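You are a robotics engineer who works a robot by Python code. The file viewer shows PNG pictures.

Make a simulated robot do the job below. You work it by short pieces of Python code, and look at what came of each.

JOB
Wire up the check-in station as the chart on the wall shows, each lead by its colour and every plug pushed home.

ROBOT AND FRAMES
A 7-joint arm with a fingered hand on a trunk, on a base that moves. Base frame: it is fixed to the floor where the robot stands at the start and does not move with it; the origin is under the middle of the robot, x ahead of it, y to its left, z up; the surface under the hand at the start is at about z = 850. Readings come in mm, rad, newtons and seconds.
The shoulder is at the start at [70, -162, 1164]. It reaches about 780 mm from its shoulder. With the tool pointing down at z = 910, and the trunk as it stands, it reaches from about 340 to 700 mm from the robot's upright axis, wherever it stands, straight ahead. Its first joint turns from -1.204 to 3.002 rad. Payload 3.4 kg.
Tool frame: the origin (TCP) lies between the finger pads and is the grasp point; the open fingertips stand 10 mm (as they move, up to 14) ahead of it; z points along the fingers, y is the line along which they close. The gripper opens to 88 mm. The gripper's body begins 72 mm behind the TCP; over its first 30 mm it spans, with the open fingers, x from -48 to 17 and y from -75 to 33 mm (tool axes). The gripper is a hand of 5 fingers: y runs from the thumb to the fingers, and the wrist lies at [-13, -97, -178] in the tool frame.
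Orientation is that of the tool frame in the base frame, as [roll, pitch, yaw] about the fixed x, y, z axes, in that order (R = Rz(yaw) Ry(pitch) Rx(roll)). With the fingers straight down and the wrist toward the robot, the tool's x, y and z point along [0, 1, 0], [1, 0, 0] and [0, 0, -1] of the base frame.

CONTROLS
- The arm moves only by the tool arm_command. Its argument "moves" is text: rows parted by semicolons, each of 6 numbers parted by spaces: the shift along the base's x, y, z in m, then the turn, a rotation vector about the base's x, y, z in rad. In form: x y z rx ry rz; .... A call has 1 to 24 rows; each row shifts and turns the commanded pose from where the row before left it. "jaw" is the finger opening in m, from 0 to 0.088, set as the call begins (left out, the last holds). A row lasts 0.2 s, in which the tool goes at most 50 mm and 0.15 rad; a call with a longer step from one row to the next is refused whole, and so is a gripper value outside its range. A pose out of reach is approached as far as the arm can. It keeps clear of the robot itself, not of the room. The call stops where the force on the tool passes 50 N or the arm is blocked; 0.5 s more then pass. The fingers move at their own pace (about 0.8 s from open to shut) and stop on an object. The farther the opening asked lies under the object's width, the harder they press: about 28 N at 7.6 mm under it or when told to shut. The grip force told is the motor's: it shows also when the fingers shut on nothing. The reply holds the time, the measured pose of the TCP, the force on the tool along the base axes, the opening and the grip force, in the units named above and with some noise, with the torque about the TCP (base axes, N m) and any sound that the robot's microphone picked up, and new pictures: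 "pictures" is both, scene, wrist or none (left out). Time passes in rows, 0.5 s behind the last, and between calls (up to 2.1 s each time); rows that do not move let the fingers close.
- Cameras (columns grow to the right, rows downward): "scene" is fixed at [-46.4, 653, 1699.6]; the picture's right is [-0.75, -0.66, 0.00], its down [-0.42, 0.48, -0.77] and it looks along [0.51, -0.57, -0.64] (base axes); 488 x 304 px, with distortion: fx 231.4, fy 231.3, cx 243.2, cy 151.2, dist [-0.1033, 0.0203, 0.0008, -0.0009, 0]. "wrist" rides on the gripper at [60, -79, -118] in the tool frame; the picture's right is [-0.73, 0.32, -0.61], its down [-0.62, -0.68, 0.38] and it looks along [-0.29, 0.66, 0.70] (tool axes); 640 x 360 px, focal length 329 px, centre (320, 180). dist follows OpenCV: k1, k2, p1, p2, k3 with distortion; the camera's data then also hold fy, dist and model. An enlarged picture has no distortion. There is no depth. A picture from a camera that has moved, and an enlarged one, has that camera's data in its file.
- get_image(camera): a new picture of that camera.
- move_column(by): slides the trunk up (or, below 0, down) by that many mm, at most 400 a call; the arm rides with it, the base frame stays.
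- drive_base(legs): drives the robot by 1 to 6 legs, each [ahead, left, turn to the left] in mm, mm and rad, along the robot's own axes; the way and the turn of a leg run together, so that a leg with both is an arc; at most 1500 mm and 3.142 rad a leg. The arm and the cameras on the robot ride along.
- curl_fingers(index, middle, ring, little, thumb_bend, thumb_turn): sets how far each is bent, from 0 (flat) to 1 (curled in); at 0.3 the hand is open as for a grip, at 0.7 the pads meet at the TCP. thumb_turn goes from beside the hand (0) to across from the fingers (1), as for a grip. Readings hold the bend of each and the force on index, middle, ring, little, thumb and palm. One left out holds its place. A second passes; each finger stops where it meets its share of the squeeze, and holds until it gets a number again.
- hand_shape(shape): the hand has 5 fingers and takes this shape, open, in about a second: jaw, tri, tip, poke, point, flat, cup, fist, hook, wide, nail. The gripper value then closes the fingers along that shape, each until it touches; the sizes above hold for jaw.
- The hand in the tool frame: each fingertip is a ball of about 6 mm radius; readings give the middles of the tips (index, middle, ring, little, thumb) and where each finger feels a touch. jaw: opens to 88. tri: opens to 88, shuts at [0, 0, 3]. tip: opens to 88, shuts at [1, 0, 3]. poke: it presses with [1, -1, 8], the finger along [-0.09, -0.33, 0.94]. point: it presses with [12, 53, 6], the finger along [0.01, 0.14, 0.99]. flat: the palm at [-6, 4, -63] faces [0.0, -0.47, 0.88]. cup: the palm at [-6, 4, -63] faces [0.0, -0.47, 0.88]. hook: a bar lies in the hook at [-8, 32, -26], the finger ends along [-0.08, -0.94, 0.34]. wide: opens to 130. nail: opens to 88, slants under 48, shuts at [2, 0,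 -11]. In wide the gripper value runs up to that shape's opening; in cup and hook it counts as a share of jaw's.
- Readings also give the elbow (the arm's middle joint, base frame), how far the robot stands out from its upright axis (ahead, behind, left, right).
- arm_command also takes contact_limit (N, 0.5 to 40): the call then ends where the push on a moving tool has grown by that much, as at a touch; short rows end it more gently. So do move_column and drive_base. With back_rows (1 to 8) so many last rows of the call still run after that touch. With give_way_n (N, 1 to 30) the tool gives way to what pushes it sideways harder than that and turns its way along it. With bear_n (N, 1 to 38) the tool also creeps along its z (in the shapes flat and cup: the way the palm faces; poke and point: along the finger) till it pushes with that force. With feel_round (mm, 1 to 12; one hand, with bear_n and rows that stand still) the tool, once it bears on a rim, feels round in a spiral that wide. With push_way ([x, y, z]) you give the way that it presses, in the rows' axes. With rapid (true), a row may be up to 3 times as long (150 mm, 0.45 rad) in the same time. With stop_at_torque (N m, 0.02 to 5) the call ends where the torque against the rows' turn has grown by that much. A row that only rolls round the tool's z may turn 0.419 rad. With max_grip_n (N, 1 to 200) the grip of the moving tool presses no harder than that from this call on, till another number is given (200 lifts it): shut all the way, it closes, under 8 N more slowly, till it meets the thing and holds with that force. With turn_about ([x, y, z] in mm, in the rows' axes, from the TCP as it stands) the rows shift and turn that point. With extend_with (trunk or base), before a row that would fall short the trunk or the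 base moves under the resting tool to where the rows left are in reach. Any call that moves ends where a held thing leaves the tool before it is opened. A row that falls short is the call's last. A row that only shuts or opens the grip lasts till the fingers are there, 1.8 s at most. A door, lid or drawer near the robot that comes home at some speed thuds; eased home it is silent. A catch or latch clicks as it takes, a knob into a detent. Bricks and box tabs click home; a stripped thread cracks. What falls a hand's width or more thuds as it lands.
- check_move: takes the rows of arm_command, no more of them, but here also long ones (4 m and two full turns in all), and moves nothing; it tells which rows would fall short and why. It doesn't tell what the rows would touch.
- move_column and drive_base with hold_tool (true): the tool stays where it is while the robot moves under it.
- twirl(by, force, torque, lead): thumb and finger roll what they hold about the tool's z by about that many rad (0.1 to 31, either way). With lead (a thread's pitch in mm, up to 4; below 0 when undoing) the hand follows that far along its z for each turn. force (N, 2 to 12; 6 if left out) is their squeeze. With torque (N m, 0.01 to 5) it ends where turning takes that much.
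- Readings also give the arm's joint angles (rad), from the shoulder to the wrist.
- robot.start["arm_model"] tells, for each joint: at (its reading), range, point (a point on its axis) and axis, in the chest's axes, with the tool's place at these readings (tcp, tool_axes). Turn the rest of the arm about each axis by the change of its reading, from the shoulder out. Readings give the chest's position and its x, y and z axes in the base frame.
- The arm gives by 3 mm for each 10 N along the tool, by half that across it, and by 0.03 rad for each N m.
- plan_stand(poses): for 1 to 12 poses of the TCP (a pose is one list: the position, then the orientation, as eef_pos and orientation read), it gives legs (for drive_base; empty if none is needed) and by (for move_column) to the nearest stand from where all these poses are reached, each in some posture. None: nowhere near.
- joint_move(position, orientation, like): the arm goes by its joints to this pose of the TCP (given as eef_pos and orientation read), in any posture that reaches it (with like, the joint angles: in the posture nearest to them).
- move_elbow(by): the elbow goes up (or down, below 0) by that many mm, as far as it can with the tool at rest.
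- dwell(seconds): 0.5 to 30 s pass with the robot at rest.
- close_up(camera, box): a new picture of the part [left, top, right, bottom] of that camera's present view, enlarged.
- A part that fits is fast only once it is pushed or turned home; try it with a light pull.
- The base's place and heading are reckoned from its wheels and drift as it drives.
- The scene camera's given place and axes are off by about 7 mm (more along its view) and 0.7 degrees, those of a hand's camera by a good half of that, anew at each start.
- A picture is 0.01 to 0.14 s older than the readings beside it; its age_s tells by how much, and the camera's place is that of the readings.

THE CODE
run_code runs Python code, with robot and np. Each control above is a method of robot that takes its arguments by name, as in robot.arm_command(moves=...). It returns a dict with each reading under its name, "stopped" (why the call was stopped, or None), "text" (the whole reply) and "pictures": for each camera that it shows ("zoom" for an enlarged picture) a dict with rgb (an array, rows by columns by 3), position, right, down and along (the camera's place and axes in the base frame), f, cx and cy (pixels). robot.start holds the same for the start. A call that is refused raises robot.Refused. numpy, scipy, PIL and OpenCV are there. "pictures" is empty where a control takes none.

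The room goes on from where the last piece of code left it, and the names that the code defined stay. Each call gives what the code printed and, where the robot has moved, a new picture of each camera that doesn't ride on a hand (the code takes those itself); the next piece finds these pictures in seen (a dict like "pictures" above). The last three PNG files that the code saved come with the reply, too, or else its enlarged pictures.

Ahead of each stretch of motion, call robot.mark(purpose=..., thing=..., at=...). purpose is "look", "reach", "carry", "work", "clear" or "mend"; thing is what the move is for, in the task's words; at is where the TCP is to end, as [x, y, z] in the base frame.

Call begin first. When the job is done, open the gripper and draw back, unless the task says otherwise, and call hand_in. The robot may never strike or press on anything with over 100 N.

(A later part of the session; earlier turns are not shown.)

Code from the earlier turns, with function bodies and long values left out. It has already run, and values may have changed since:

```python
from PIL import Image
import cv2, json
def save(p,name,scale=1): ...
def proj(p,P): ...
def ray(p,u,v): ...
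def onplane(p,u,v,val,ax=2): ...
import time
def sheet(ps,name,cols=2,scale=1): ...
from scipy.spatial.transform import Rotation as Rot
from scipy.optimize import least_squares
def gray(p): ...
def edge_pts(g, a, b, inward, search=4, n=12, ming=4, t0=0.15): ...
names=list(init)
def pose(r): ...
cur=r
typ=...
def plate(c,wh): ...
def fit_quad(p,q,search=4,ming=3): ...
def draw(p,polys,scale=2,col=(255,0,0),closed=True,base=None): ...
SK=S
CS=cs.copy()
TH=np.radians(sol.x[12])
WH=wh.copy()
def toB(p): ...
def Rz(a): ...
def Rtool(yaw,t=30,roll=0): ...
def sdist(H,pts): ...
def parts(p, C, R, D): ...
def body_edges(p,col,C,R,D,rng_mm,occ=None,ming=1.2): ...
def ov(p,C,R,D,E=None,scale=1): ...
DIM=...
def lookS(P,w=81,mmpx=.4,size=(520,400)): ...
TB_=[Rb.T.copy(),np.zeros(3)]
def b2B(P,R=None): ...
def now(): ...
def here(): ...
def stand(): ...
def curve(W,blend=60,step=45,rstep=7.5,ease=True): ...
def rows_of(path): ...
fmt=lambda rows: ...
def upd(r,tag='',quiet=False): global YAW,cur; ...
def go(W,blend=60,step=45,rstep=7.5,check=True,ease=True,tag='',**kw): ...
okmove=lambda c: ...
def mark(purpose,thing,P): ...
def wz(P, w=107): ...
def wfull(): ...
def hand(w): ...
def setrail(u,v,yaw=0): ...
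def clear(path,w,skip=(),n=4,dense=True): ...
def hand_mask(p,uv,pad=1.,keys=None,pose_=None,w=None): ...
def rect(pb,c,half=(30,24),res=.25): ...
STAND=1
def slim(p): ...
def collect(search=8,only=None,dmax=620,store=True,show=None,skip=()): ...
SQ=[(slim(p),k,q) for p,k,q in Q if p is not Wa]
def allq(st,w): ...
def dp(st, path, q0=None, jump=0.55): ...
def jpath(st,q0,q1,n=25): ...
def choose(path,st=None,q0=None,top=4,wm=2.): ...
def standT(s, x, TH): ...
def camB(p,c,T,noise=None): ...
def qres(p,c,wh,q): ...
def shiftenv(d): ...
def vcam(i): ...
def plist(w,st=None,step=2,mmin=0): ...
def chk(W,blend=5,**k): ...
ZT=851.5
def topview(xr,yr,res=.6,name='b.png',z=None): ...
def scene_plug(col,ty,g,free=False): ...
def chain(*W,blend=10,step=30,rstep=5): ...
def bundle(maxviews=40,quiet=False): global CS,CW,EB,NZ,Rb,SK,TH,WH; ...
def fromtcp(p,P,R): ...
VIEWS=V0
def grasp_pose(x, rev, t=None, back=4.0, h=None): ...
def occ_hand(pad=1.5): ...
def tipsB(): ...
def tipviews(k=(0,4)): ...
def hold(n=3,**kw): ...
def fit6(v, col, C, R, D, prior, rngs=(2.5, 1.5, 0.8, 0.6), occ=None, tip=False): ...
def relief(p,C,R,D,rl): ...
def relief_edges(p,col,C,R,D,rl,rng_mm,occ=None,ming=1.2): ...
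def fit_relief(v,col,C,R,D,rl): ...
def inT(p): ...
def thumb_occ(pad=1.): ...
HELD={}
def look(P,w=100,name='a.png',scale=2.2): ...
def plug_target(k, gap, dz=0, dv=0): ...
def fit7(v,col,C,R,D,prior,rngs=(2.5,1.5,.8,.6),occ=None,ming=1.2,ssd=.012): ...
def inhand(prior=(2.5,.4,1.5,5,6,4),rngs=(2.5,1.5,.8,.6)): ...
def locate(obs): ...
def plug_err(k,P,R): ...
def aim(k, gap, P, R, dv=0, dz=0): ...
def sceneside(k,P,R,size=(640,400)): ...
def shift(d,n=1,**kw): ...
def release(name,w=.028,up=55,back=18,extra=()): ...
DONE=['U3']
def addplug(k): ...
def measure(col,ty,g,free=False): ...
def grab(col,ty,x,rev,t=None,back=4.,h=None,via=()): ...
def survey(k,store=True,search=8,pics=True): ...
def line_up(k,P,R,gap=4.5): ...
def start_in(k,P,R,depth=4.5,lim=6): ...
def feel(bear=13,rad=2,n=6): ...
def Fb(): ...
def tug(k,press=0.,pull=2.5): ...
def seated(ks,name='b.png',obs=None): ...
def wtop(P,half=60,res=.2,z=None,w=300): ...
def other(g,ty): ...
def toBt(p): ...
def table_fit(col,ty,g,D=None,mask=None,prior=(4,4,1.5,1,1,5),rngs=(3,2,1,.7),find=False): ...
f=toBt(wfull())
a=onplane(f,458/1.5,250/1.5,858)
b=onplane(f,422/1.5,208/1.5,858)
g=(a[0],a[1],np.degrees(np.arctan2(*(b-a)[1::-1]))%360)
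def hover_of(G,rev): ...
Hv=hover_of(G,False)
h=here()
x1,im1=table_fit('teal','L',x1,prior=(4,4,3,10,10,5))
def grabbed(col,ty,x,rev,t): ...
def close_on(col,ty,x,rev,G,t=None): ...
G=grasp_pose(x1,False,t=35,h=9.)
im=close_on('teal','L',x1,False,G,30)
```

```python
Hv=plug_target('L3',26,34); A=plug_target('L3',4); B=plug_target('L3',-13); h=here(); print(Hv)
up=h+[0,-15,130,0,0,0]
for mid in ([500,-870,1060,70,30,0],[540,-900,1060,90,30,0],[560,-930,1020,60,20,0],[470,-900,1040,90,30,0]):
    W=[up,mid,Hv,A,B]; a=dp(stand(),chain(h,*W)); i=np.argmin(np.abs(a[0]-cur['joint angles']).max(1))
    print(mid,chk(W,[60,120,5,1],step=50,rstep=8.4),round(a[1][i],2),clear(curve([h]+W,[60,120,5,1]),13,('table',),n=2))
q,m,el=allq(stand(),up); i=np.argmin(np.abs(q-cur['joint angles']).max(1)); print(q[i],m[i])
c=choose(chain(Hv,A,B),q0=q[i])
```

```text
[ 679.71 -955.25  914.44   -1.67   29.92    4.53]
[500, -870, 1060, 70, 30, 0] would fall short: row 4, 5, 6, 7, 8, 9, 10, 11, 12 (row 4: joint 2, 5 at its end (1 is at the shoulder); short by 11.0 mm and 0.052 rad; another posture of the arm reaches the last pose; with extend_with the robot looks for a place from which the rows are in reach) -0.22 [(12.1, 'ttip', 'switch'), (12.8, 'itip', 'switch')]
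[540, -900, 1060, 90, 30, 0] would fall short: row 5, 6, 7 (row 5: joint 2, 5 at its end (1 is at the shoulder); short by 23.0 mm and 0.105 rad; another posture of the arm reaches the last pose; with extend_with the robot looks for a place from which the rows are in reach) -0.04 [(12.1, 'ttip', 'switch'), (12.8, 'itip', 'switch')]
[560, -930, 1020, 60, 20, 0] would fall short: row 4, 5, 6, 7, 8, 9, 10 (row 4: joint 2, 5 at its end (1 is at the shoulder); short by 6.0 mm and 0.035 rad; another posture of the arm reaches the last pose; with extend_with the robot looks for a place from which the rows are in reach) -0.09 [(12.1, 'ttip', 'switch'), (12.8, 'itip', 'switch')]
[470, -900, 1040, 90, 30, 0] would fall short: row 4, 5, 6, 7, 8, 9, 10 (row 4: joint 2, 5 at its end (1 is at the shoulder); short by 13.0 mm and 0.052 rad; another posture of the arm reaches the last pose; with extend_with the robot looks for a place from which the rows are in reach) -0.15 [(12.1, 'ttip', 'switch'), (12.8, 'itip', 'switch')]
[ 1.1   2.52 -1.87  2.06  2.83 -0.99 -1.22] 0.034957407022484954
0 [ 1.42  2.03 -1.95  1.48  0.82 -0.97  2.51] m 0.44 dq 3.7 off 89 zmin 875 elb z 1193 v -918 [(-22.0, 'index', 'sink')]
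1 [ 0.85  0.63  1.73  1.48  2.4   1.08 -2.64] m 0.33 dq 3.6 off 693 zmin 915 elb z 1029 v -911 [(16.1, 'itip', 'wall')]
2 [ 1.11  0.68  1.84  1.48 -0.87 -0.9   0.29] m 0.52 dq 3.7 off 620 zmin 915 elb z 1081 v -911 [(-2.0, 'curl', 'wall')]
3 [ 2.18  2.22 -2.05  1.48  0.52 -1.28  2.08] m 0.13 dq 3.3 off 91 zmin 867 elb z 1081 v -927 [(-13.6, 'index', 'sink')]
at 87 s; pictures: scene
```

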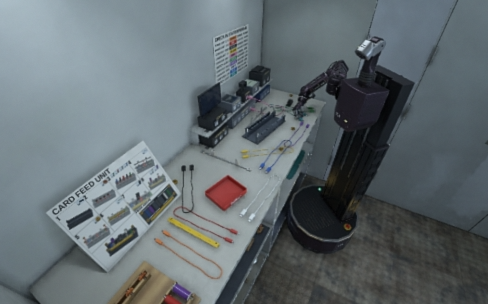

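```python
def plen(p): d=np.diff(p,axis=0); return np.sum(np.maximum(np.linalg.norm(d[:,:3],axis=1),np.linalg.norm(d[:,3:],axis=1)*6))
def chkp(p):
    if len(p)>25: p=p[np.unique(np.linspace(0,len(p)-1,25).round().astype(int))]
    return robot.check_move(moves=fmt(rows_of(p)))['text'].split('\n')[0]
def search(pre,post,mid,sd,tail=(),w=13,n=60,want=3,bl=(50,120),minclear=25,skip=('table',),seed=0):
    rg=np.random.default_rng(seed); h=here(); cands=[]; mid=np.atleast_2d(np.array(mid,float))
    for i in range(n*4):
        m=mid+rg.normal(size=mid.shape)*np.array(sd)*min(1,i/15); W=list(pre)+list(m)+list(post); b=[bl[0]]*len(pre)+[bl[1]]*len(m)+[bl[0]]*(len(post)-1)
        p=curve([h]+W,b,50,8.4,False); cands.append((plen(p),W,b,p))
    cands.sort(key=lambda c:c[0]); out=[]; t0=time.time(); tried=0
    idx=np.unique((np.linspace(0,1,n)**1.5*(len(cands)-1)).astype(int))
    for i in idx:
        L,W,b,p=cands[i]
        if clear(p[2:-1],w,skip,1,False)[0][0]<minclear: continue
        tried+=1
        if okmove(chkp(np.vstack([p]+list(tail)))): out.append((W,b)); print('ok %.0f'%L,np.round(W[len(pre):len(pre)+len(mid)]).tolist())
        if len(out)>=want or time.time()-t0>100: break
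    print('tried',tried,'%.0fs'%(time.time()-t0)); return out
up=h+[15,-20,90,0,0,0]
res_=search([up],[Hv],[560,-890,1030,80,30,0],[50,40,35,25,20,20],tail=[A,B])
```

```text
ok 947 [[571.0, -859.0, 983.0, 69.0, 35.0, -0.0]]
ok 948 [[612.0, -875.0, 985.0, 68.0, 34.0, -0.0]]
ok 952 [[572.0, -889.0, 1023.0, 74.0, 28.0, 1.0]]
tried 8 3s
at 87 s; pictures: scene
```

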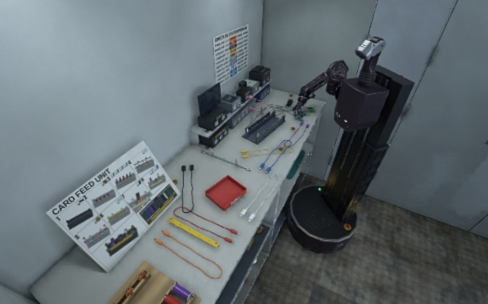

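```python
def run(W,b,**kw): return go(W,blend=b,step=45,rstep=7.8,**kw)
mark('carry','teal lead, first plug',A)
run(*res_[2]); inhand(); P,R=survey('L3'); topview((280,760),(-1080,-560),.7,name='a.png');
```

```text
t=92 [ 680.  -954.8  913.7   -1.5   29.6    4.6] F [-0.3 -0.1  0.6] w 10.5 gf 27.9 q [-0.89  2.14 -1.1   1.5   2.88  0.17  1.75]  touch: [[0.3, 8.6, 2.5], -, -, -, [0.2, -8.0, 3.1]]
in hand: ball [-3.5  -0.07  1.07] rpy [-6.11  0.2   1.66] scale 0.8 sd [0.07 0.33 0.65 0.88 0.78 0.41] err 0.028 n 136
in hand: ball [-3.5  -0.11  0.96] rpy [-6.24  0.11  1.74] scale 0.7 sd [0.07 0.32 0.68 0.88 0.79 0.4 ] err 0.034 n 136
plates {'L3': [-0.4, -3.6], 'pL': [0.0, -2.1]}
hand by picture - by reading [ 0.77 -1.13 -0.2 ] [ 0.09 -0.01  0.09] rms 0.7
nose - socket [-24.82  -0.58  33.46] plug rpy [-1.56  0.44  0.35]
at 92 s; pictures: scene, b.png, a.png
```

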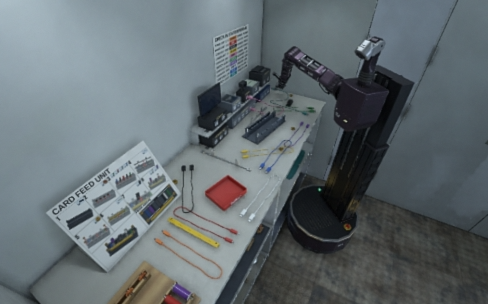

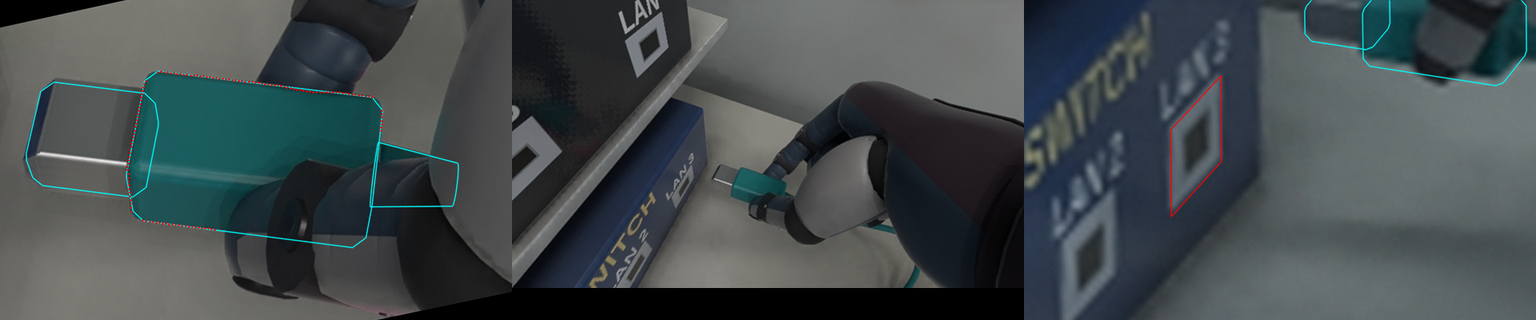

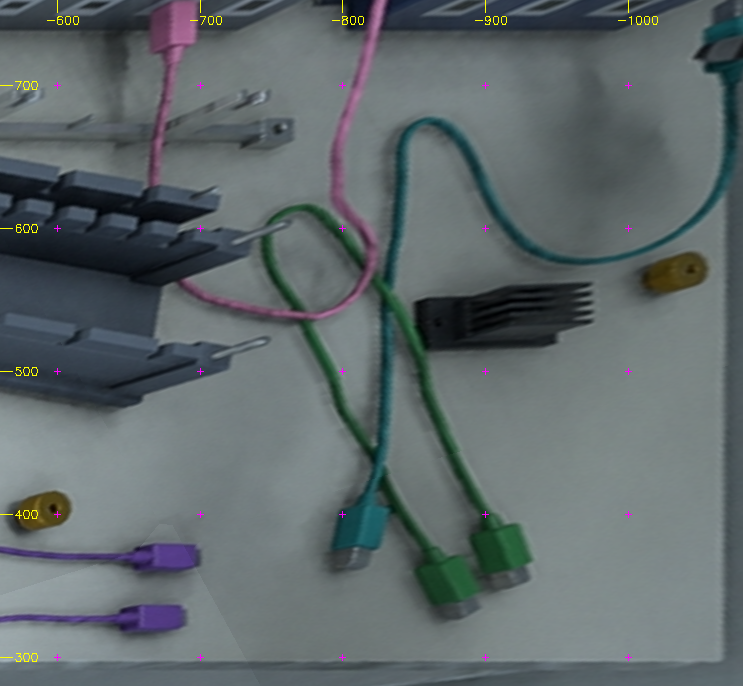

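```python
bundle(quiet=True); inhand(); P,R=locate(VIEWS[-1]['obs']); plug_err('L3',P,R)
P,R=line_up('L3',P,R)
```

```text
CW [-2.16  1.76 -2.46  0.69 -2.48  5.71] sd [0.57 0.3  0.77 1.09 0.5  0.66] WH [27.21 19.2 ] EB [-0.01 -0.12] stand [-3.91  4.1  -3.25] rms [0.5, 0.2, 0.4, 0.3, 0.3, 0.3, 0.4, 0.4, 0.3, 0.3, 0.3, 0.5, 0.4]
in hand: ball [-4.04 -0.07  0.69] rpy [-6.2   0.04  1.77] scale 0.7 sd [0.07 0.32 0.68 0.86 0.77 0.39] err 0.027 n 137
hand by picture - by reading [ 0.1  -0.71 -1.08] [0.03 0.11 0.1 ] rms 0.3
nose - socket [-24.72  -0.54  33.39] plug rpy [-1.6   0.48  0.34]
line up t=94 [ 700.5 -952.9  880.7   -1.9   30.     6.1] F [ 0.1 -0.9  0.5] w 10.5 gf 28.1 q [-1.07  2.08 -0.95  1.35  2.75  0.13  1.95]  touch: [[-0.2, 8.6, 3.1], -, -, -, [0.4, -8.5, 1.8]]
in hand: ball [-4.07 -0.11  0.63] rpy [-5.92  0.37  1.76] scale 0.6 sd [0.07 0.32 0.68 0.89 0.78 0.39] err 0.027 n 137
plates {'L3': [-1.0, -4.8]}
hand by picture - by reading [-1.48 -0.95 -0.23] [-0.23  0.02  0.11] rms 0.7
nose - socket [-6.26  0.44  1.44] plug rpy [-0.01  0.26  0.01]
at 94 s; pictures: scene, b.png
```

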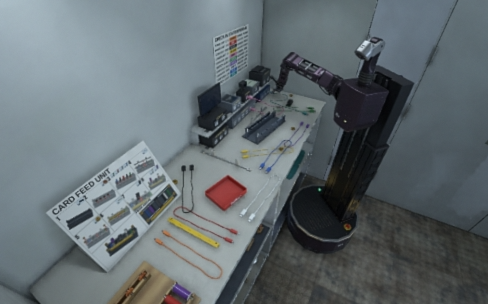

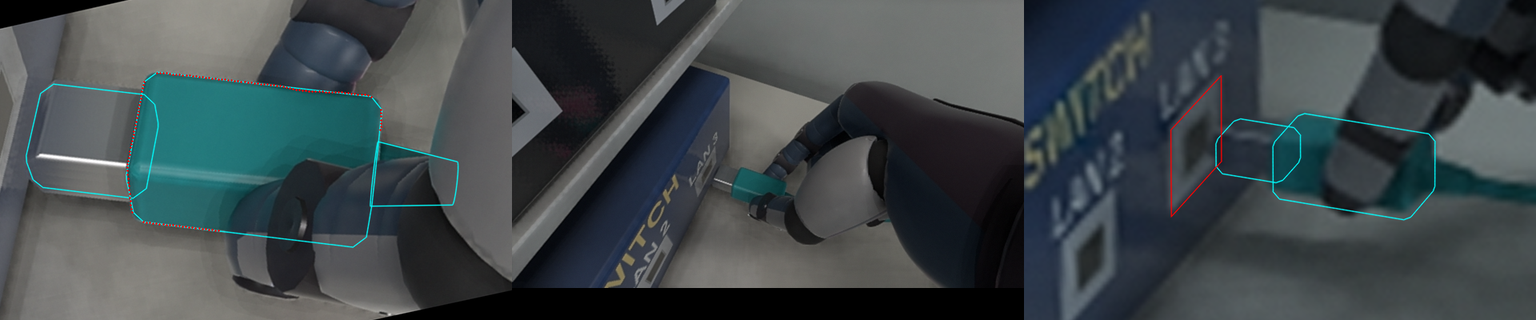

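```python
VIEWS.pop()
def collect(search=8,only=None,dmax=620,store=True,show=None,skip=None,face=.12):
    f=toB(wfull()); obs=[]; ims=[]; offs={}; skip=DONE if skip is None else skip
    for k in (only or names):
        if k in skip: continue
        c=SK[k]; d=c-f['position']; dist=np.linalg.norm(d); fc=d[0]/dist
        if d@f['along']<50 or dist>dmax or fc<(face if dist<220 else .25): continue
        q=proj(f,plate(c,WH))
        if q[:,0].min()<2 or q[:,0].max()>638 or q[:,1].min()<2 or q[:,1].max()>358: continue
        if hand_mask(f,q,-1).sum()>1: continue
        ext=np.ptp(q,axis=0); z=wz(c,max(107,ext[0]*1.4,ext[1]*1.35*16/9)); pb=toB(z); se=min(16,search*max(1,.4/fc))
        g=rect(pb,c,(WH[0]/2+3+se,WH[1]/2+3+se)); T=np.zeros((int((WH[1]+6)*4),int((WH[0]+6)*4)),np.float32); T[12:-12,12:-12]=1
        M=np.ones_like(T); M[12+14:-12-14,12+14:-12-14]=0; M[:8]=0
        mt=cv2.matchTemplate(g,T,cv2.TM_CCOEFF_NORMED,mask=M); mt[~np.isfinite(mt)]=0; _,sc,_,loc=cv2.minMaxLoc(mt)
        off=-np.array([0,loc[0]-(mt.shape[1]-1)/2,loc[1]-(mt.shape[0]-1)/2])/4
        if sc<.5: continue
        r_=fit_quad(pb,proj(pb,plate(c+off,WH)),max(3,.8*pb['f']/dist*min(1,fc*2)),1.)
        if r_ is None: continue
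        X=np.array([onplane(pb,*uv,c[0],0) for uv in r_[0]]); X0=X-X.mean(0); P0=plate(np.zeros(3),WH); s_=(X0*P0).sum()/(P0*P0).sum(); dev_=X0/s_-P0
        if np.abs(dev_).max()>.5+dist*.001 or abs(s_-1)>.04+.012/fc: continue
        obs.append((slim(z),k,r_[0])); offs[k]=(X.mean(0)-c)[1:].round(1); ims.append(cv2.resize(draw(pb,[r_[0]],1),None,fx=.5,fy=.5,interpolation=cv2.INTER_AREA))
    print('plates',list(offs))
    if store and obs: VIEWS.append(dict(stand=STAND,obs=obs,tcp=pose(cur)))
    if show and ims: sheet(ims,show,4)
    return obs
print(chk([aim('L3',-15,P,R)],step=5))
P,R=start_in('L3',P,R)
```

```text
every row is in reach
nose - socket [-6.26  0.44  1.44] plug rpy [-0.01  0.26  0.01]
start t=95 [ 707.4 -955.3  879.4   -1.8   30.2    6.3] F [-5.5  0.  -0.7] w 10.7 gf 27.3 q [-1.09  2.06 -0.91  1.29  2.74  0.08  1.95]  touch: [[-0.2, 7.9, 3.2], -, -, -, [-1.3, -7.0, 2.3]]
in hand: ball [-3.51 -0.03  0.71] rpy [-6.03  1.44  2.85] scale 0.4 sd [0.07 0.32 0.67 0.89 0.81 0.41] err 0.025 n 134
plates []
hand by picture - by reading [-0.81  2.61 -0.58] [-0.02 -0.09 -0.04] rms 0.0
nose - socket [ 0.36  2.23 -0.46] plug rpy [0.24 1.02 1.04]
at 95 s; pictures: scene, b.png
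```

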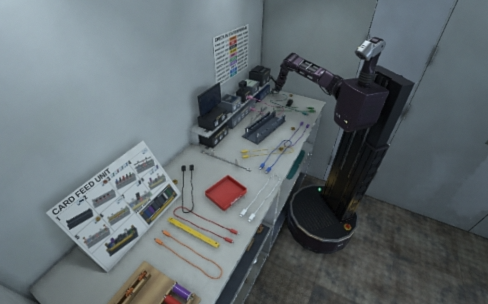

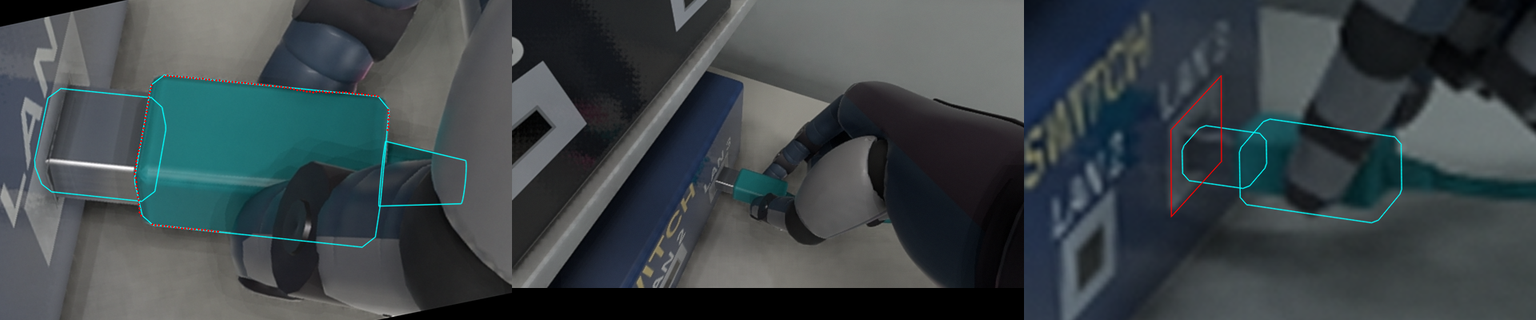

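```python
feel(bear=14,rad=2.5); P,R=survey('L3',store=False,search=5)
```

```text
feel t=112 [ 707.9 -953.8  879.3   -0.7   29.8    6.2] F [-6.3 -0.2 -0.7] w 10.7 gf 27.8 q [-1.06  2.06 -0.92  1.3   2.72  0.09  1.94]  mean force: [-6.14, -0.27, 0.28] | touch: [[1.0, 7.8, 3.1], -, -, -, [0.4, -8.2, 1.8]] | the tool went since the first touch: [-0.5, -0.3, 1.0]
in hand: ball [-3.04 -0.12  1.  ] rpy [-4.97  4.65  1.66] scale 0.5 sd [0.06 0.32 0.67 0.92 0.7  0.36] err 0.027 n 134
plates []
hand by picture - by reading [-0.7  -0.97  0.26] [-0.2  -0.16 -0.05] rms 0.0
nose - socket [ 1.3   0.2  -1.75] plug rpy [1.06 4.62 1.2 ]
at 112 s; pictures: scene, b.png
```

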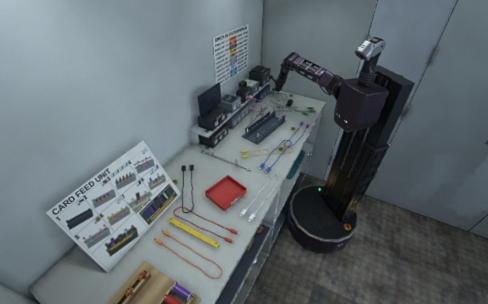

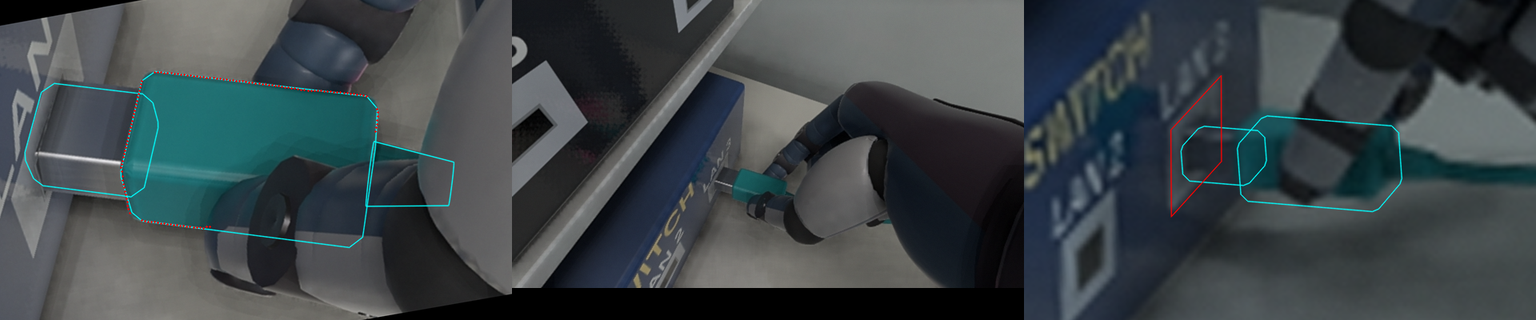

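```python
def plate_partial(k,P,R,show=True):
    # hand pose from the unhidden edges of plate k
    c=SK[k]; f=toB(wfull()); ext=np.ptp(proj(f,plate(c,WH)),axis=0); z=wz(c,max(107,ext[0]*1.4,ext[1]*1.35*16/9)); m=inT(z); g=gray(z); D=DIM[HELD['ty']]
    b,t,_,s=parts(m,HELD['C'],HELD['R'],D); x=np.zeros(6); P0,R0=P.copy(),R.copy()
    def cam(x):
        Rn=Rot.from_rotvec(x[3:]/1000).as_matrix()@R0; q=dict(slim(m)); q['position']=P0+x[:3]+Rn@m['position']
        for a in('right','down','along'): q[a]=Rn@m[a]
        return q,P0+x[:3],Rn
    for rg in (2.,1.,.5):
        q=proj(cam(x)[0],plate(c,WH)); E=[]
        for i in range(4):
            e=edge_pts(g,q[i],q[(i+1)%4],q.mean(0)-(q[i]+q[(i+1)%4])/2,rg*s,24,1.,.08)
            if len(e): e=e[(sdist(b[0],e)>b[1]+1.2*s)&(sdist(t[0],e)>t[1]+1.5*s)&~hand_mask(m,e,1,None,(np.zeros(3),np.eye(3)))]
            E.append(e)
        def f_(x):
            q=proj(cam(x)[0],plate(c,WH)); d=np.roll(q,-1,0)-q; n=np.c_[-d[:,1],d[:,0]]/np.linalg.norm(d,axis=1)[:,None]
            e=np.concatenate([(E[i]-q[i])@n[i] for i in range(4)])/max(.7,rg*2); return np.r_[np.sign(e)*np.sqrt(np.log1p(e*e)),x/[2,2,2,2,2,2]]
        so_=least_squares(f_,x); x=so_.x
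    sd=np.sqrt(np.diag(np.linalg.inv(so_.jac.T@so_.jac))); cm,Pn,Rn=cam(x); print('partial plate',[len(e) for e in E],x,'sd',sd[:3])
    cm['rgb']=z['rgb']; hw={'L':(12.3,8.8),'U':(12.6,5.2),'V':(14.6,5.2),'P':(6,6)}[typ[k]]
    im=draw(cm,[proj(cm,plate(c,WH)),proj(cm,plate(c,np.array(hw)))],2)
    for e in np.vstack(E): cv2.circle(im,(int(e[0]*2),int(e[1]*2)),2,(0,255,0),-1)
    return Pn,Rn,im
P,R,im=plate_partial('L3',P,R); plug_err('L3',P,R); Image.fromarray(im).save('a.png')
v=lookS(SK['L3']-[12,0,0],40,.08,(700,500)); sheet([np.clip(v['rgb']*1.5,0,255).astype(np.uint8)],'b.png',1)
```

```text
partial plate [10, 24, 8, 24] [ 0.54 -0.46  0.52 -0.04  0.22  0.23] sd [0.13 0.2  0.53]
nose - socket [ 1.85 -0.26 -1.24] plug rpy [1.05 4.64 1.22]
at 112 s; pictures: a.png, b.png
```

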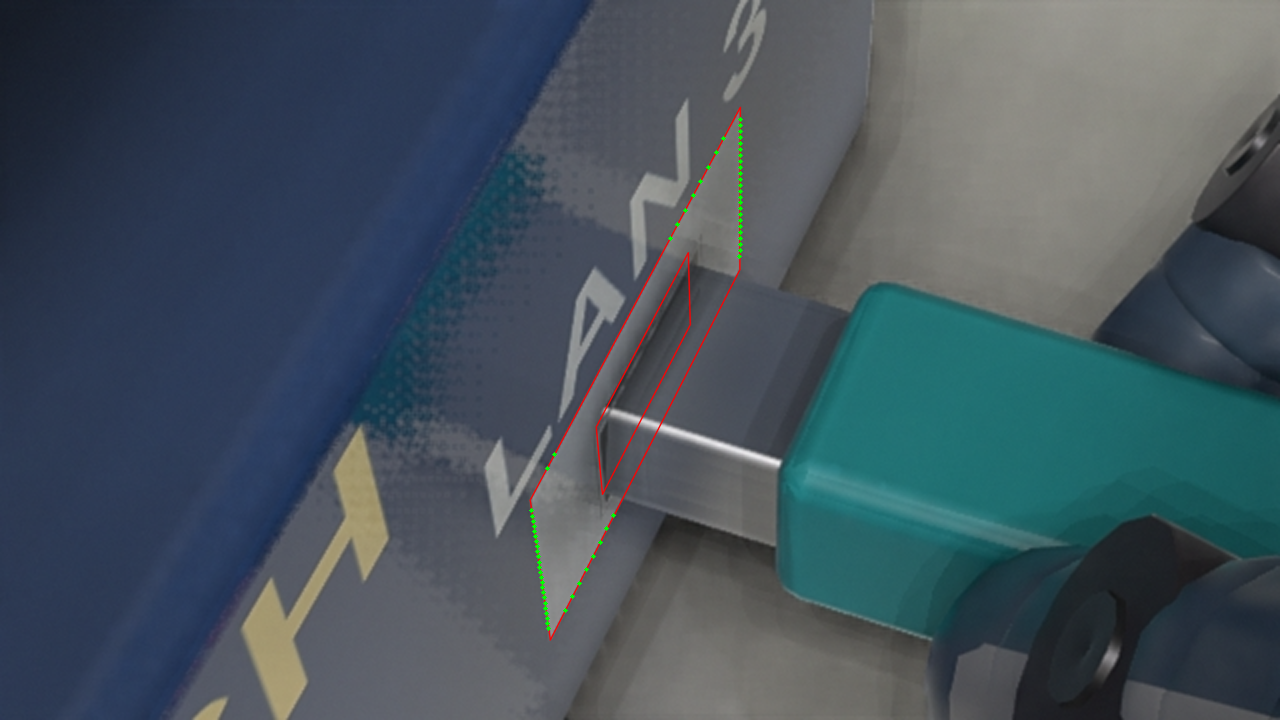

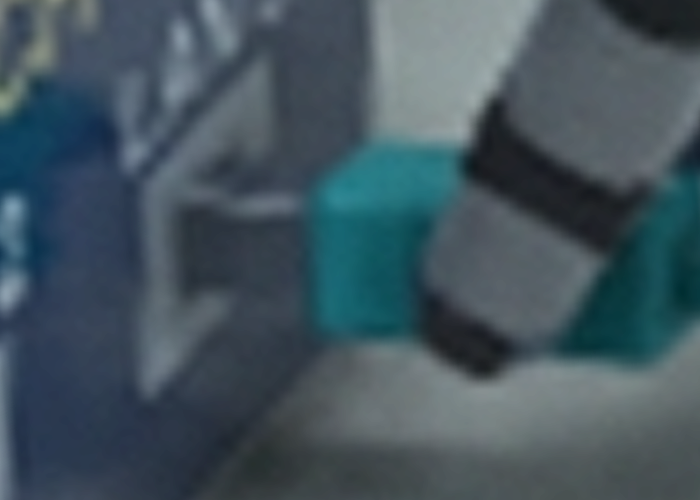

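```python
def survey(k,store=True,search=8,pics=True):
    im=inhand(); obs=[o for o in collect(search=search,store=store)]; P,R=locate(obs); im2=wfull()
    if not HELD['rev'] and k not in [o[1] for o in obs]:
        P,R,im2=plate_partial(k,P,R); im2=cv2.resize(im2,None,fx=.5,fy=.5,interpolation=cv2.INTER_AREA)
    e,Rp=plug_err(k,P,R)
    if pics: sheet([im,im2,sceneside(k,P,R)[1]],'b.png',3,.8)
    return P,R
mark('mend','teal plug into Switch LAN 3',here())
A=aim('L3',1.5,P,R); h=here(); print(A-h)
upd(robot.arm_command(moves=fmt(rows_of(np.array([h,h+[-4,0,0,0,0,0],(h+A)/2+[-3,0,0,0,0,0],A+[-1.5,0,0,0,0,0]])))))
P,R=survey('L3',store=False,search=5)
```

```text
[-3.67  1.04 -1.45 -0.75  4.68 -0.97]
 t=113 [ 704.3 -952.7  879.3   -1.3   34.6    5.6] F [-0.7  2.2  0. ] w 10.6 gf 27.6 q [-1.16  2.1  -0.92  1.37  2.82  0.23  1.98]  touch: [[1.6, 8.8, 1.7], -, -, -, [4.1, -8.0, 1.6]]
in hand: ball [-4.55 -0.19 -0.17] rpy [ 6.53  8.4  -4.16] scale -2.1 sd [0.11 0.33 0.65 1.01 0.61 0.4 ] err 0.030 n 130
plates []
hand by picture - by reading [ 0.64  0.67 -0.55] [0.02 0.11 0.08] rms 0.0
partial plate [14, 23, 8, 24] [-0.02 -0.94  0.88  0.08 -0.68 -0.67] sd [0.15 0.17 0.42]
nose - socket [ 1.08 -0.22  0.31] plug rpy [12.3   3.97 -4.97]
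at 113 s; pictures: scene, b.png
```

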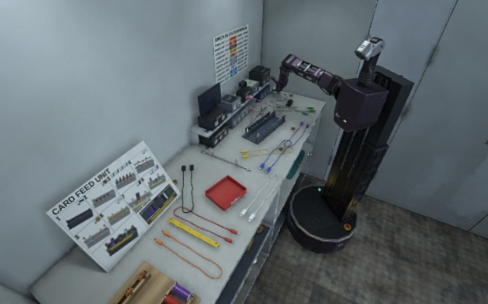

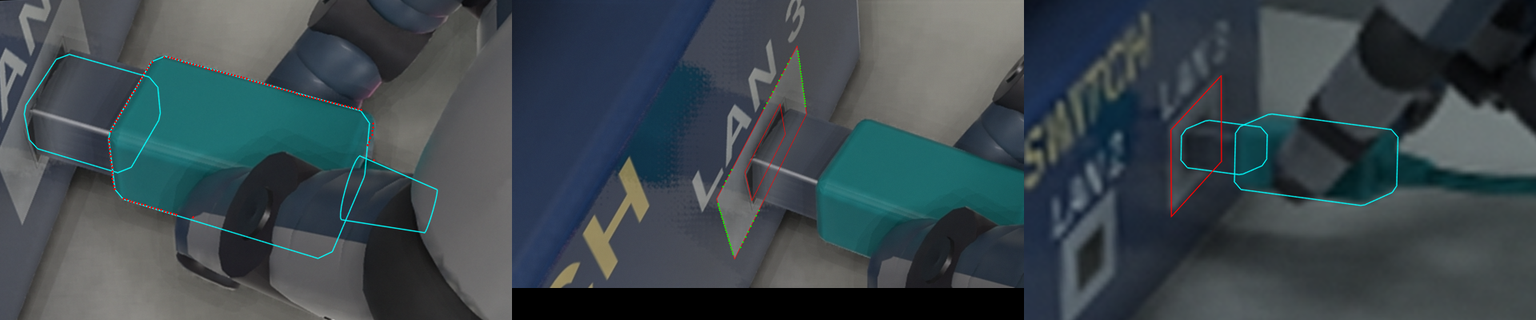

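```python
shift([-8,0,0],3); inhand(rngs=(4,3,2,1,.6)); P,R=survey('L3',store=False,search=5); print(cur['fingertips'],cur['finger forces'],cur['bend'])
```

```text
t=114 [ 696.8 -952.   880.6   -1.5   34.4    5.5] F [-0.1 -0.9 -0.9] w 10.5 gf 27.8 q [-1.16  2.11 -0.94  1.41  2.83  0.26  1.98]  touch: [[0.5, 8.5, 1.7], -, -, -, [5.1, -7.9, 2.3]]
in hand: ball [-4.32 -0.19 -0.03] rpy [  9.71   3.33 -11.75] scale -2.2 sd [0.15 0.36 0.45 1.   0.58 0.5 ] err 0.035 n 132
in hand: ball [1.65 0.44 0.6 ] rpy [ 47.02  35.47 -13.01] scale -1.3 sd [0.21 0.37 0.46 1.24 1.15 3.54] err 0.031 n 101
plates ['L3']
hand by picture - by reading [-0.65 -0.79 -0.75] [ 0.01 -0.08  0.12] rms 0.5
nose - socket [-16.97   4.07 -11.03] plug rpy [ 53.03  31.37 -10.92]
[[0.0, 9.8, 2.9], [-6.8, -1.9, -49.1], [-20.6, -3.1, -55.6], [-31.3, -4.9, -60.6], [6.1, -11.4, 2.7]] [24.6, 0.0, 0.0, 0.1, 24.6, 0.0] [0.67, 1.0, 1.0, 1.0, 0.64, 0.98]
at 116 s; pictures: scene, b.png
```

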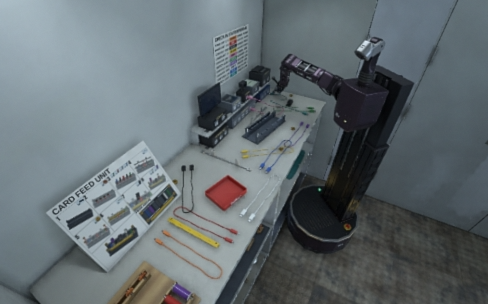

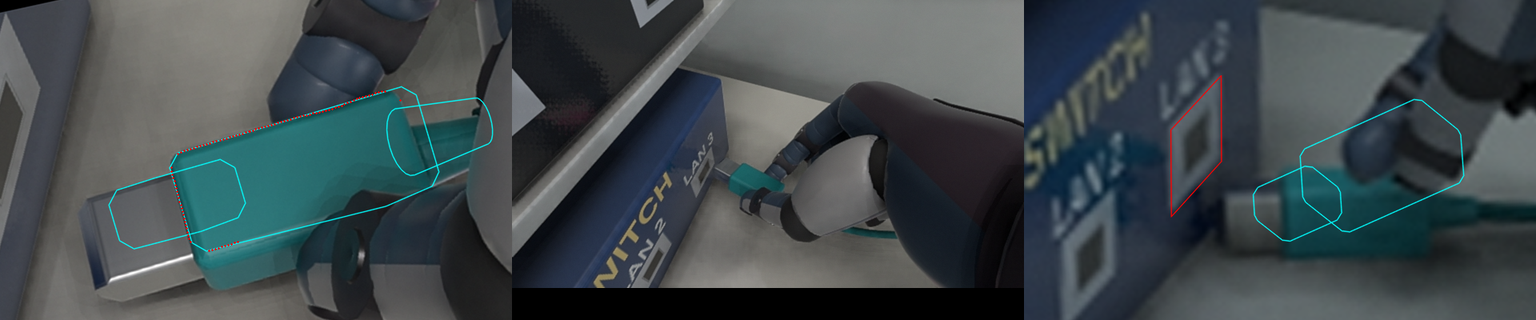

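```python
f=toBt(wfull()); save(f,'a.png',1.5)
v=lookS(SK['L3']-[30,0,15],40,.16,(640,400))
z=toB(wz(SK['L3'],130)); g=rect(z,SK['L3'],(18,14),.05)
sheet([v,np.dstack([np.clip(g*2,0,255).astype(np.uint8)]*3)],'b.png')
```

```text
at 116 s; pictures: a.png, b.png
```

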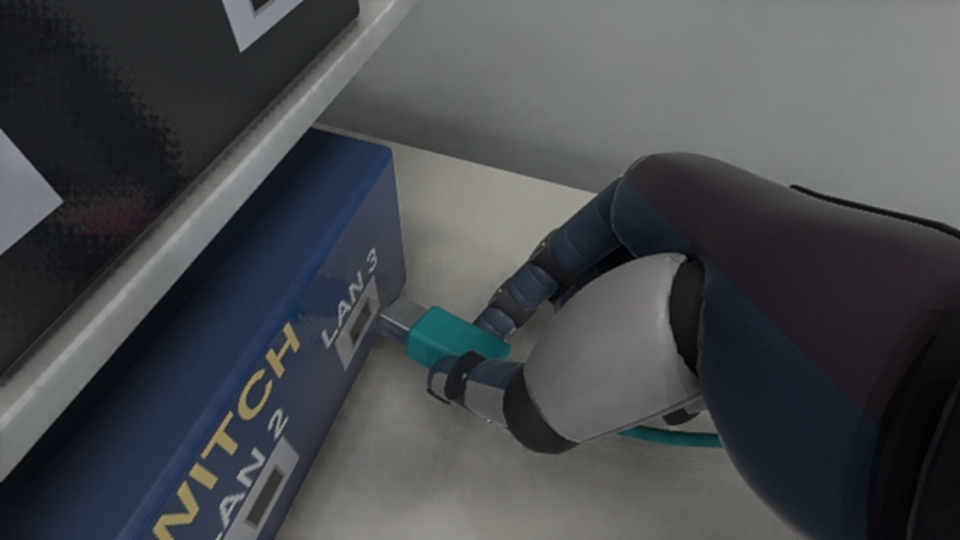

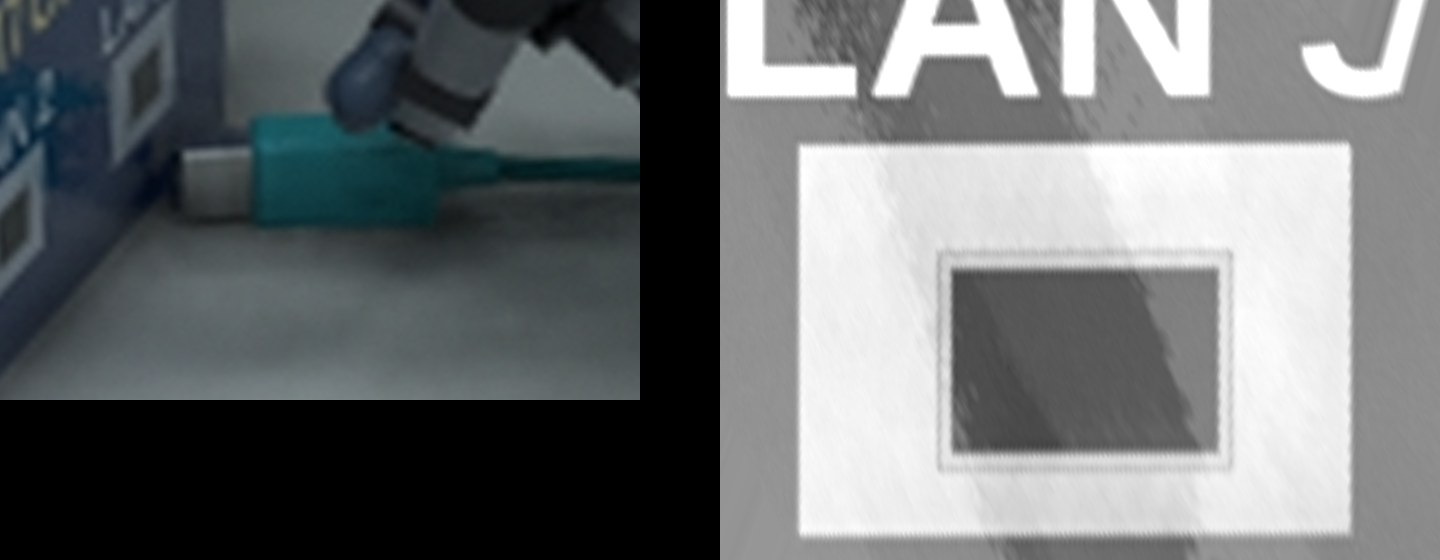

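```python
DIM['Ls']=[29.5,12.95,15.7,1.5,13,8,11.7,1.5]
a=onplane(f,455/1.5,335/1.5,863); b=onplane(f,400/1.5,312/1.5,863); g=(a[0],a[1],np.degrees(np.arctan2(*(b-a)[1::-1]))); print(g)
xs,im1=table_fit('teal','Ls',g,rngs=(4,3,2,1,.7),prior=(6,6,1.5,2,2,10)); sheet([im1],'a.png',1)
print(cur['joint angles'],b2B(np.array(cur['elbow']))); plist(here(),step=2)
```

```text
(np.float64(710.4365541128305), np.float64(-966.5093779252929), np.float64(-6.176515301015192))
plug [ 711.47 -970.05   22.84] z -1.4 tilt [-1.98  0.81] err 0.017 n 114
[-1.157, 2.112, -0.935, 1.414, 2.826, 0.265, 1.983] [ 511.37 -702.56 1224.7 ]
[-0.45  1.91 -1.1   1.39  0.67 -0.34 -2.63] 0.37 [ 467. -786. 1247.]
[-0.21  1.87 -1.22  1.39  0.75 -0.41 -2.83] 0.17 [ 454. -804. 1246.]
[ 0.07  1.85 -1.37  1.39  0.8  -0.47 -2.99] 0.01 [ 441. -821. 1241.]
[ 0.97  1.87 -1.89  1.39  0.8  -0.68  2.93] 0.08 [ 400. -864. 1212.]
[ 1.22  1.9  -2.02  1.39  0.78 -0.75  2.82] 0.18 [ 387. -875. 1197.]
[ 1.43  1.94 -2.11  1.39  0.75 -0.82  2.72] 0.28 [ 374. -883. 1181.]
[ 1.62  1.98 -2.17  1.39  0.71 -0.88  2.63] 0.37 [ 363. -889. 1163.]
[ 1.78  2.03 -2.2   1.39  0.66 -0.94  2.54] 0.37 [ 353. -892. 1143.]
[ 1.92  2.08 -2.21  1.39  0.62 -1.    2.44] 0.35 [ 344. -892. 1123.]
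[ 2.05  2.13 -2.21  1.39  0.56 -1.05  2.35] 0.35 [ 337. -890. 1102.]
[ 2.17  2.18 -2.2   1.39  0.51 -1.1   2.25] 0.31 [ 331. -886. 1081.]
[ 2.28  2.22 -2.18  1.39  0.45 -1.15  2.16] 0.27 [ 327. -878. 1060.]
[-0.75  0.87  0.99  1.39  0.38 -1.19  2.06] 0.23 [ 326. -869. 1040.]
[-0.64  0.83  1.02  1.39  0.32 -1.22  1.97] 0.19 [ 326. -857. 1021.]
[ 0.84  0.62  1.82  1.39 -0.67 -0.93  0.51] 0.48 [ 480. -629. 1021.]
[ 0.94  0.65  1.88  1.39 -0.71 -0.87  0.41] 0.54 [ 491. -624. 1040.]
[ 1.04  0.67  1.93  1.39 -0.75 -0.81  0.32] 0.61 [ 500. -622. 1060.]
[ 1.14  0.7   1.98  1.39 -0.78 -0.74  0.22] 0.58 [ 508. -623. 1081.]
[ 1.24  0.74  2.03  1.39 -0.8  -0.67  0.12] 0.54 [ 515. -626. 1102.]
[ 1.34  0.78  2.07  1.39 -0.82 -0.6   0.  ] 0.49 [ 519. -632. 1123.]
[ 1.44  0.82  2.11  1.39 -0.81 -0.53 -0.12] 0.45 [ 522. -641. 1143.]
[ 1.54  0.86  2.15  1.39 -0.79 -0.46 -0.26] 0.42 [ 523. -651. 1163.]
[ 1.65  0.91  2.18  1.39 -0.74 -0.4  -0.42] 0.39 [ 522. -664. 1181.]
[ 1.76  0.95  2.2   1.39 -0.65 -0.33 -0.63] 0.37 [ 519. -679. 1197.]
[ 1.88  1.    2.21  1.39 -0.5  -0.28 -0.9 ] 0.35 [ 514. -695. 1212.]
[ 2.01  1.05  2.21  1.39 -0.27 -0.25 -1.24] 0.35 [ 508. -712. 1224.]
[ 2.15  1.1   2.2   1.39  0.02 -0.23 -1.64] 0.36 [ 500. -730. 1234.]
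[ 2.31  1.15  2.18  1.39  0.31 -0.25 -2.04] 0.39 [ 490. -749. 1241.]
[-0.66  1.95 -1.02  1.39  0.53 -0.29 -2.38] 0.50 [ 479. -768. 1246.]
[-0.45  1.91 -1.1   1.39 -2.47  0.34  0.51] 0.39 [ 467. -786. 1247.]
[-0.21  1.87 -1.22  1.39 -2.39  0.41  0.31] 0.47 [ 454. -804. 1246.]
[ 0.07  1.85 -1.37  1.39 -2.34  0.47  0.15] 0.52 [ 441. -821. 1241.]
[ 0.37  1.84 -1.55  1.39 -2.33  0.54  0.01] 0.54 [ 427. -837. 1234.]
[ 0.68  1.85 -1.73  1.39 -2.33  0.61 -0.11] 0.54 [ 413. -852. 1224.]
[ 0.97  1.87 -1.89  1.39 -2.34  0.68 -0.22] 0.52 [ 400. -864. 1212.]
[ 1.22  1.9  -2.02  1.39 -2.36  0.75 -0.32] 0.50 [ 387. -875. 1197.]
[ 1.43  1.94 -2.11  1.39 -2.4   0.82 -0.42] 0.46 [ 374. -883. 1181.]
[ 1.62  1.98 -2.17  1.39 -2.43  0.88 -0.51] 0.40 [ 363. -889. 1163.]
[ 1.78  2.03 -2.2   1.39 -2.48  0.94 -0.61] 0.37 [ 353. -892. 1143.]
[ 1.92  2.08 -2.21  1.39 -2.53  1.   -0.7 ] 0.34 [ 344. -892. 1123.]
[ 2.05  2.13 -2.21  1.39 -2.58  1.05 -0.79] 0.28 [ 337. -890. 1102.]
[ 2.17  2.18 -2.2   1.39 -2.64  1.1  -0.89] 0.23 [ 331. -886. 1081.]
[ 2.28  2.22 -2.18  1.39 -2.7   1.15 -0.98] 0.17 [ 327. -878. 1060.]
[-0.75  0.87  0.99  1.39 -2.76  1.19 -1.08] 0.10 [ 326. -869. 1040.]
[-0.64  0.83  1.02  1.39 -2.83  1.22 -1.17] 0.04 [ 326. -857. 1021.]
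[ 0.84  0.62  1.82  1.39  2.47  0.93 -2.63] 0.37 [ 480. -629. 1021.]
[ 0.94  0.65  1.88  1.39  2.43  0.87 -2.73] 0.27 [ 491. -624. 1040.]
[ 1.04  0.67  1.93  1.39  2.39  0.81 -2.82] 0.18 [ 500. -622. 1060.]
[ 1.14  0.7   1.98  1.39  2.36  0.74 -2.92] 0.08 [ 508. -623. 1081.]
[1.54 0.86 2.15 1.39 2.35 0.46 2.88] 0.12 [ 523. -651. 1163.]
[1.65 0.91 2.18 1.39 2.4  0.4  2.72] 0.28 [ 522. -664. 1181.]
[1.76 0.95 2.2  1.39 2.49 0.33 2.51] 0.37 [ 519. -679. 1197.]
[1.88 1.   2.21 1.39 2.64 0.28 2.25] 0.22 [ 514. -695. 1212.]
[ 2.31  1.15  2.18  1.39 -2.83  0.25  1.1 ] 0.03 [ 490. -749. 1241.]
[-0.66  1.95 -1.02  1.39 -2.61  0.29  0.77] 0.25 [ 479. -768. 1246.]
at 116 s; pictures: a.png
```

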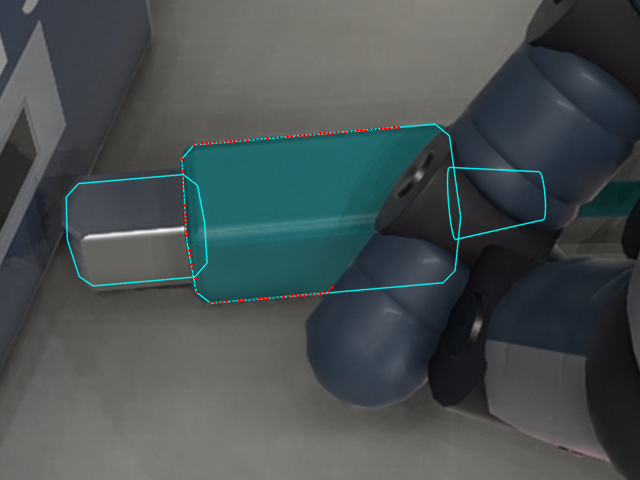

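```python
def scene_refine(k,col,ty,C,R,wray=None,PR=None,nshots=2,sd_along=.9):
    D=np.array(DIM[ty],float); vs=[lookS(SK[k]-[18,0,0],40,.25,(400,260)) for _ in range(1)]; v=vs[0]
    # local shift of the scene camera, from this socket's own plate
    p,_,q=[o for o in SQ if o[1]==k][0]; pb=camB(p,CS,standT(0,np.zeros(3),TH)); o_,d_=ray(pb,*q.mean(0)); o2,d2=ray(pb,*proj(pb,plate(SK[k],WH)).mean(0)); v['position']=v['position']+(d2-d_)*np.linalg.norm(SK[k]-o_)
    occ=(lambda p,uv:hand_mask(p,uv,1.5,('thumb','ttip') if not HELD['rev'] else ('index','itip','curl'),PR,cur['grip_width'])) if PR else None
    wray=np.array([.05,-.48,-.87]) if wray is None else wray; x=np.zeros(2)
    mk=lambda x:(C+wray*x[0],R,np.r_[D[:3]+2*x[1],D[3:]])
    for rg in (2.5,1.6):
        E=body_edges(v,col,*mk(x),rg,occ,.5)
        if len(E)<8: print('scene: too few edges'); return 0.,9.,v['rgb']
        def f(x):
            b,_,_,s=parts(v,*mk(x)); e=(sdist(b[0],E)-b[1])/s; e=np.sign(e)*.3*np.sqrt(np.log1p((e/.3)**2)); return np.r_[e/.6,x[0]/3,x[1]/.3]
        so_=least_squares(f,x); x=so_.x
    sd=np.sqrt(np.diag(np.linalg.inv(so_.jac.T@so_.jac))); print('scene: along wrist ray %.2f (sd %.2f) grow %.2f n %d'%(x[0],sd[0],x[1],len(E)))
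    return x[0],sd[0],cv2.resize(ov(v,*mk(x),E),None,fx=1.55,fy=1.55)
ims=[]
for k,dz,rpy in (('U3',.3,(-.7,-.5,.2)),('cam',0,(-.4,2.6,2.1))):
    Rp=Rot.from_rotvec(np.radians(rpy)).as_matrix(); C=SK[k]+[-.7,0,dz]-Rp[:,0]*14.8
    ims.append(scene_refine(k,'pink','U',C,Rp)[2])
sheet(ims,'a.png')
h=here(); G=grasp_pose(xs,False,h=9.5); Hv=hover_of(G,False); print(G,clear([Hv,G],26,n=3))
L=h+[-45,10,90,0,0,0]; print(chk([L]),chk([Hv,G]))
q,m,el=allq(stand(),L); i=np.argmin(np.abs(q-cur['joint angles']).max(1)); print(q[i],m[i])
c=choose(chain(Hv+[-20,0,50,0,0,0],Hv,G,G+[-40,0,10,0,0,0],plug_target('L3',10)*[1,1,1,0,0,0]+[0,0,0,0,30,0],[722,-955,880,0,30,0]),q0=q[i],top=6)
```

```text
scene: along wrist ray -0.61 (sd 0.18) grow -0.00 n 67
scene: along wrist ray -0.59 (sd 0.17) grow 0.01 n 67
[ 706.59 -972.1   863.25   22.84   30.      0.  ] [(17.4, 'itip', 'switch'), (17.7, 'curl', 'table'), (18.4, 'index', 'switch')]
every row is in reach every row is in reach
[ 0.71  2.16 -1.6   1.74  0.87 -0.76  2.91] 0.09018162776854188
0 [ 0.85  2.14 -1.84  1.5   0.69 -0.33  2.58] m 0.38 dq 0.4 off 5 zmin 950 elb z 1272 v -886 [(31.0, 'curl', 'wall')]
1 [ 1.57  2.27 -1.88  1.5   0.87 -0.71  1.84] m 0.30 dq 1.1 off 19 zmin 950 elb z 1176 v -919 [(31.0, 'curl', 'wall')]
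2 [-0.9   0.75  1.37  1.5   0.66 -1.1   1.33] m 0.23 dq 3.0 off 397 zmin 923 elb z 1045 v -890 [(-35.0, 'index', 'upper')]
3 [2.47 1.07 1.71 1.5  2.27 0.56 1.93] m 0.31 dq 3.3 off 766 zmin 949 elb z 1211 v -875 [(-78.3, 'palm', 'wall')]
4 [1.72 0.98 1.86 1.5  2.35 0.91 2.38] m 0.31 dq 3.5 off 752 zmin 950 elb z 1190 v -873 [(-76.9, 'palm', 'wall')]
5 [ 0.77  2.13 -1.83  1.5  -2.53  0.3  -0.43] m 0.33 dq 3.4 off 63 zmin 950 elb z 1278 v -880 [(30.3, 'itip', 'printer')]
at 116 s; pictures: scene, a.png
```

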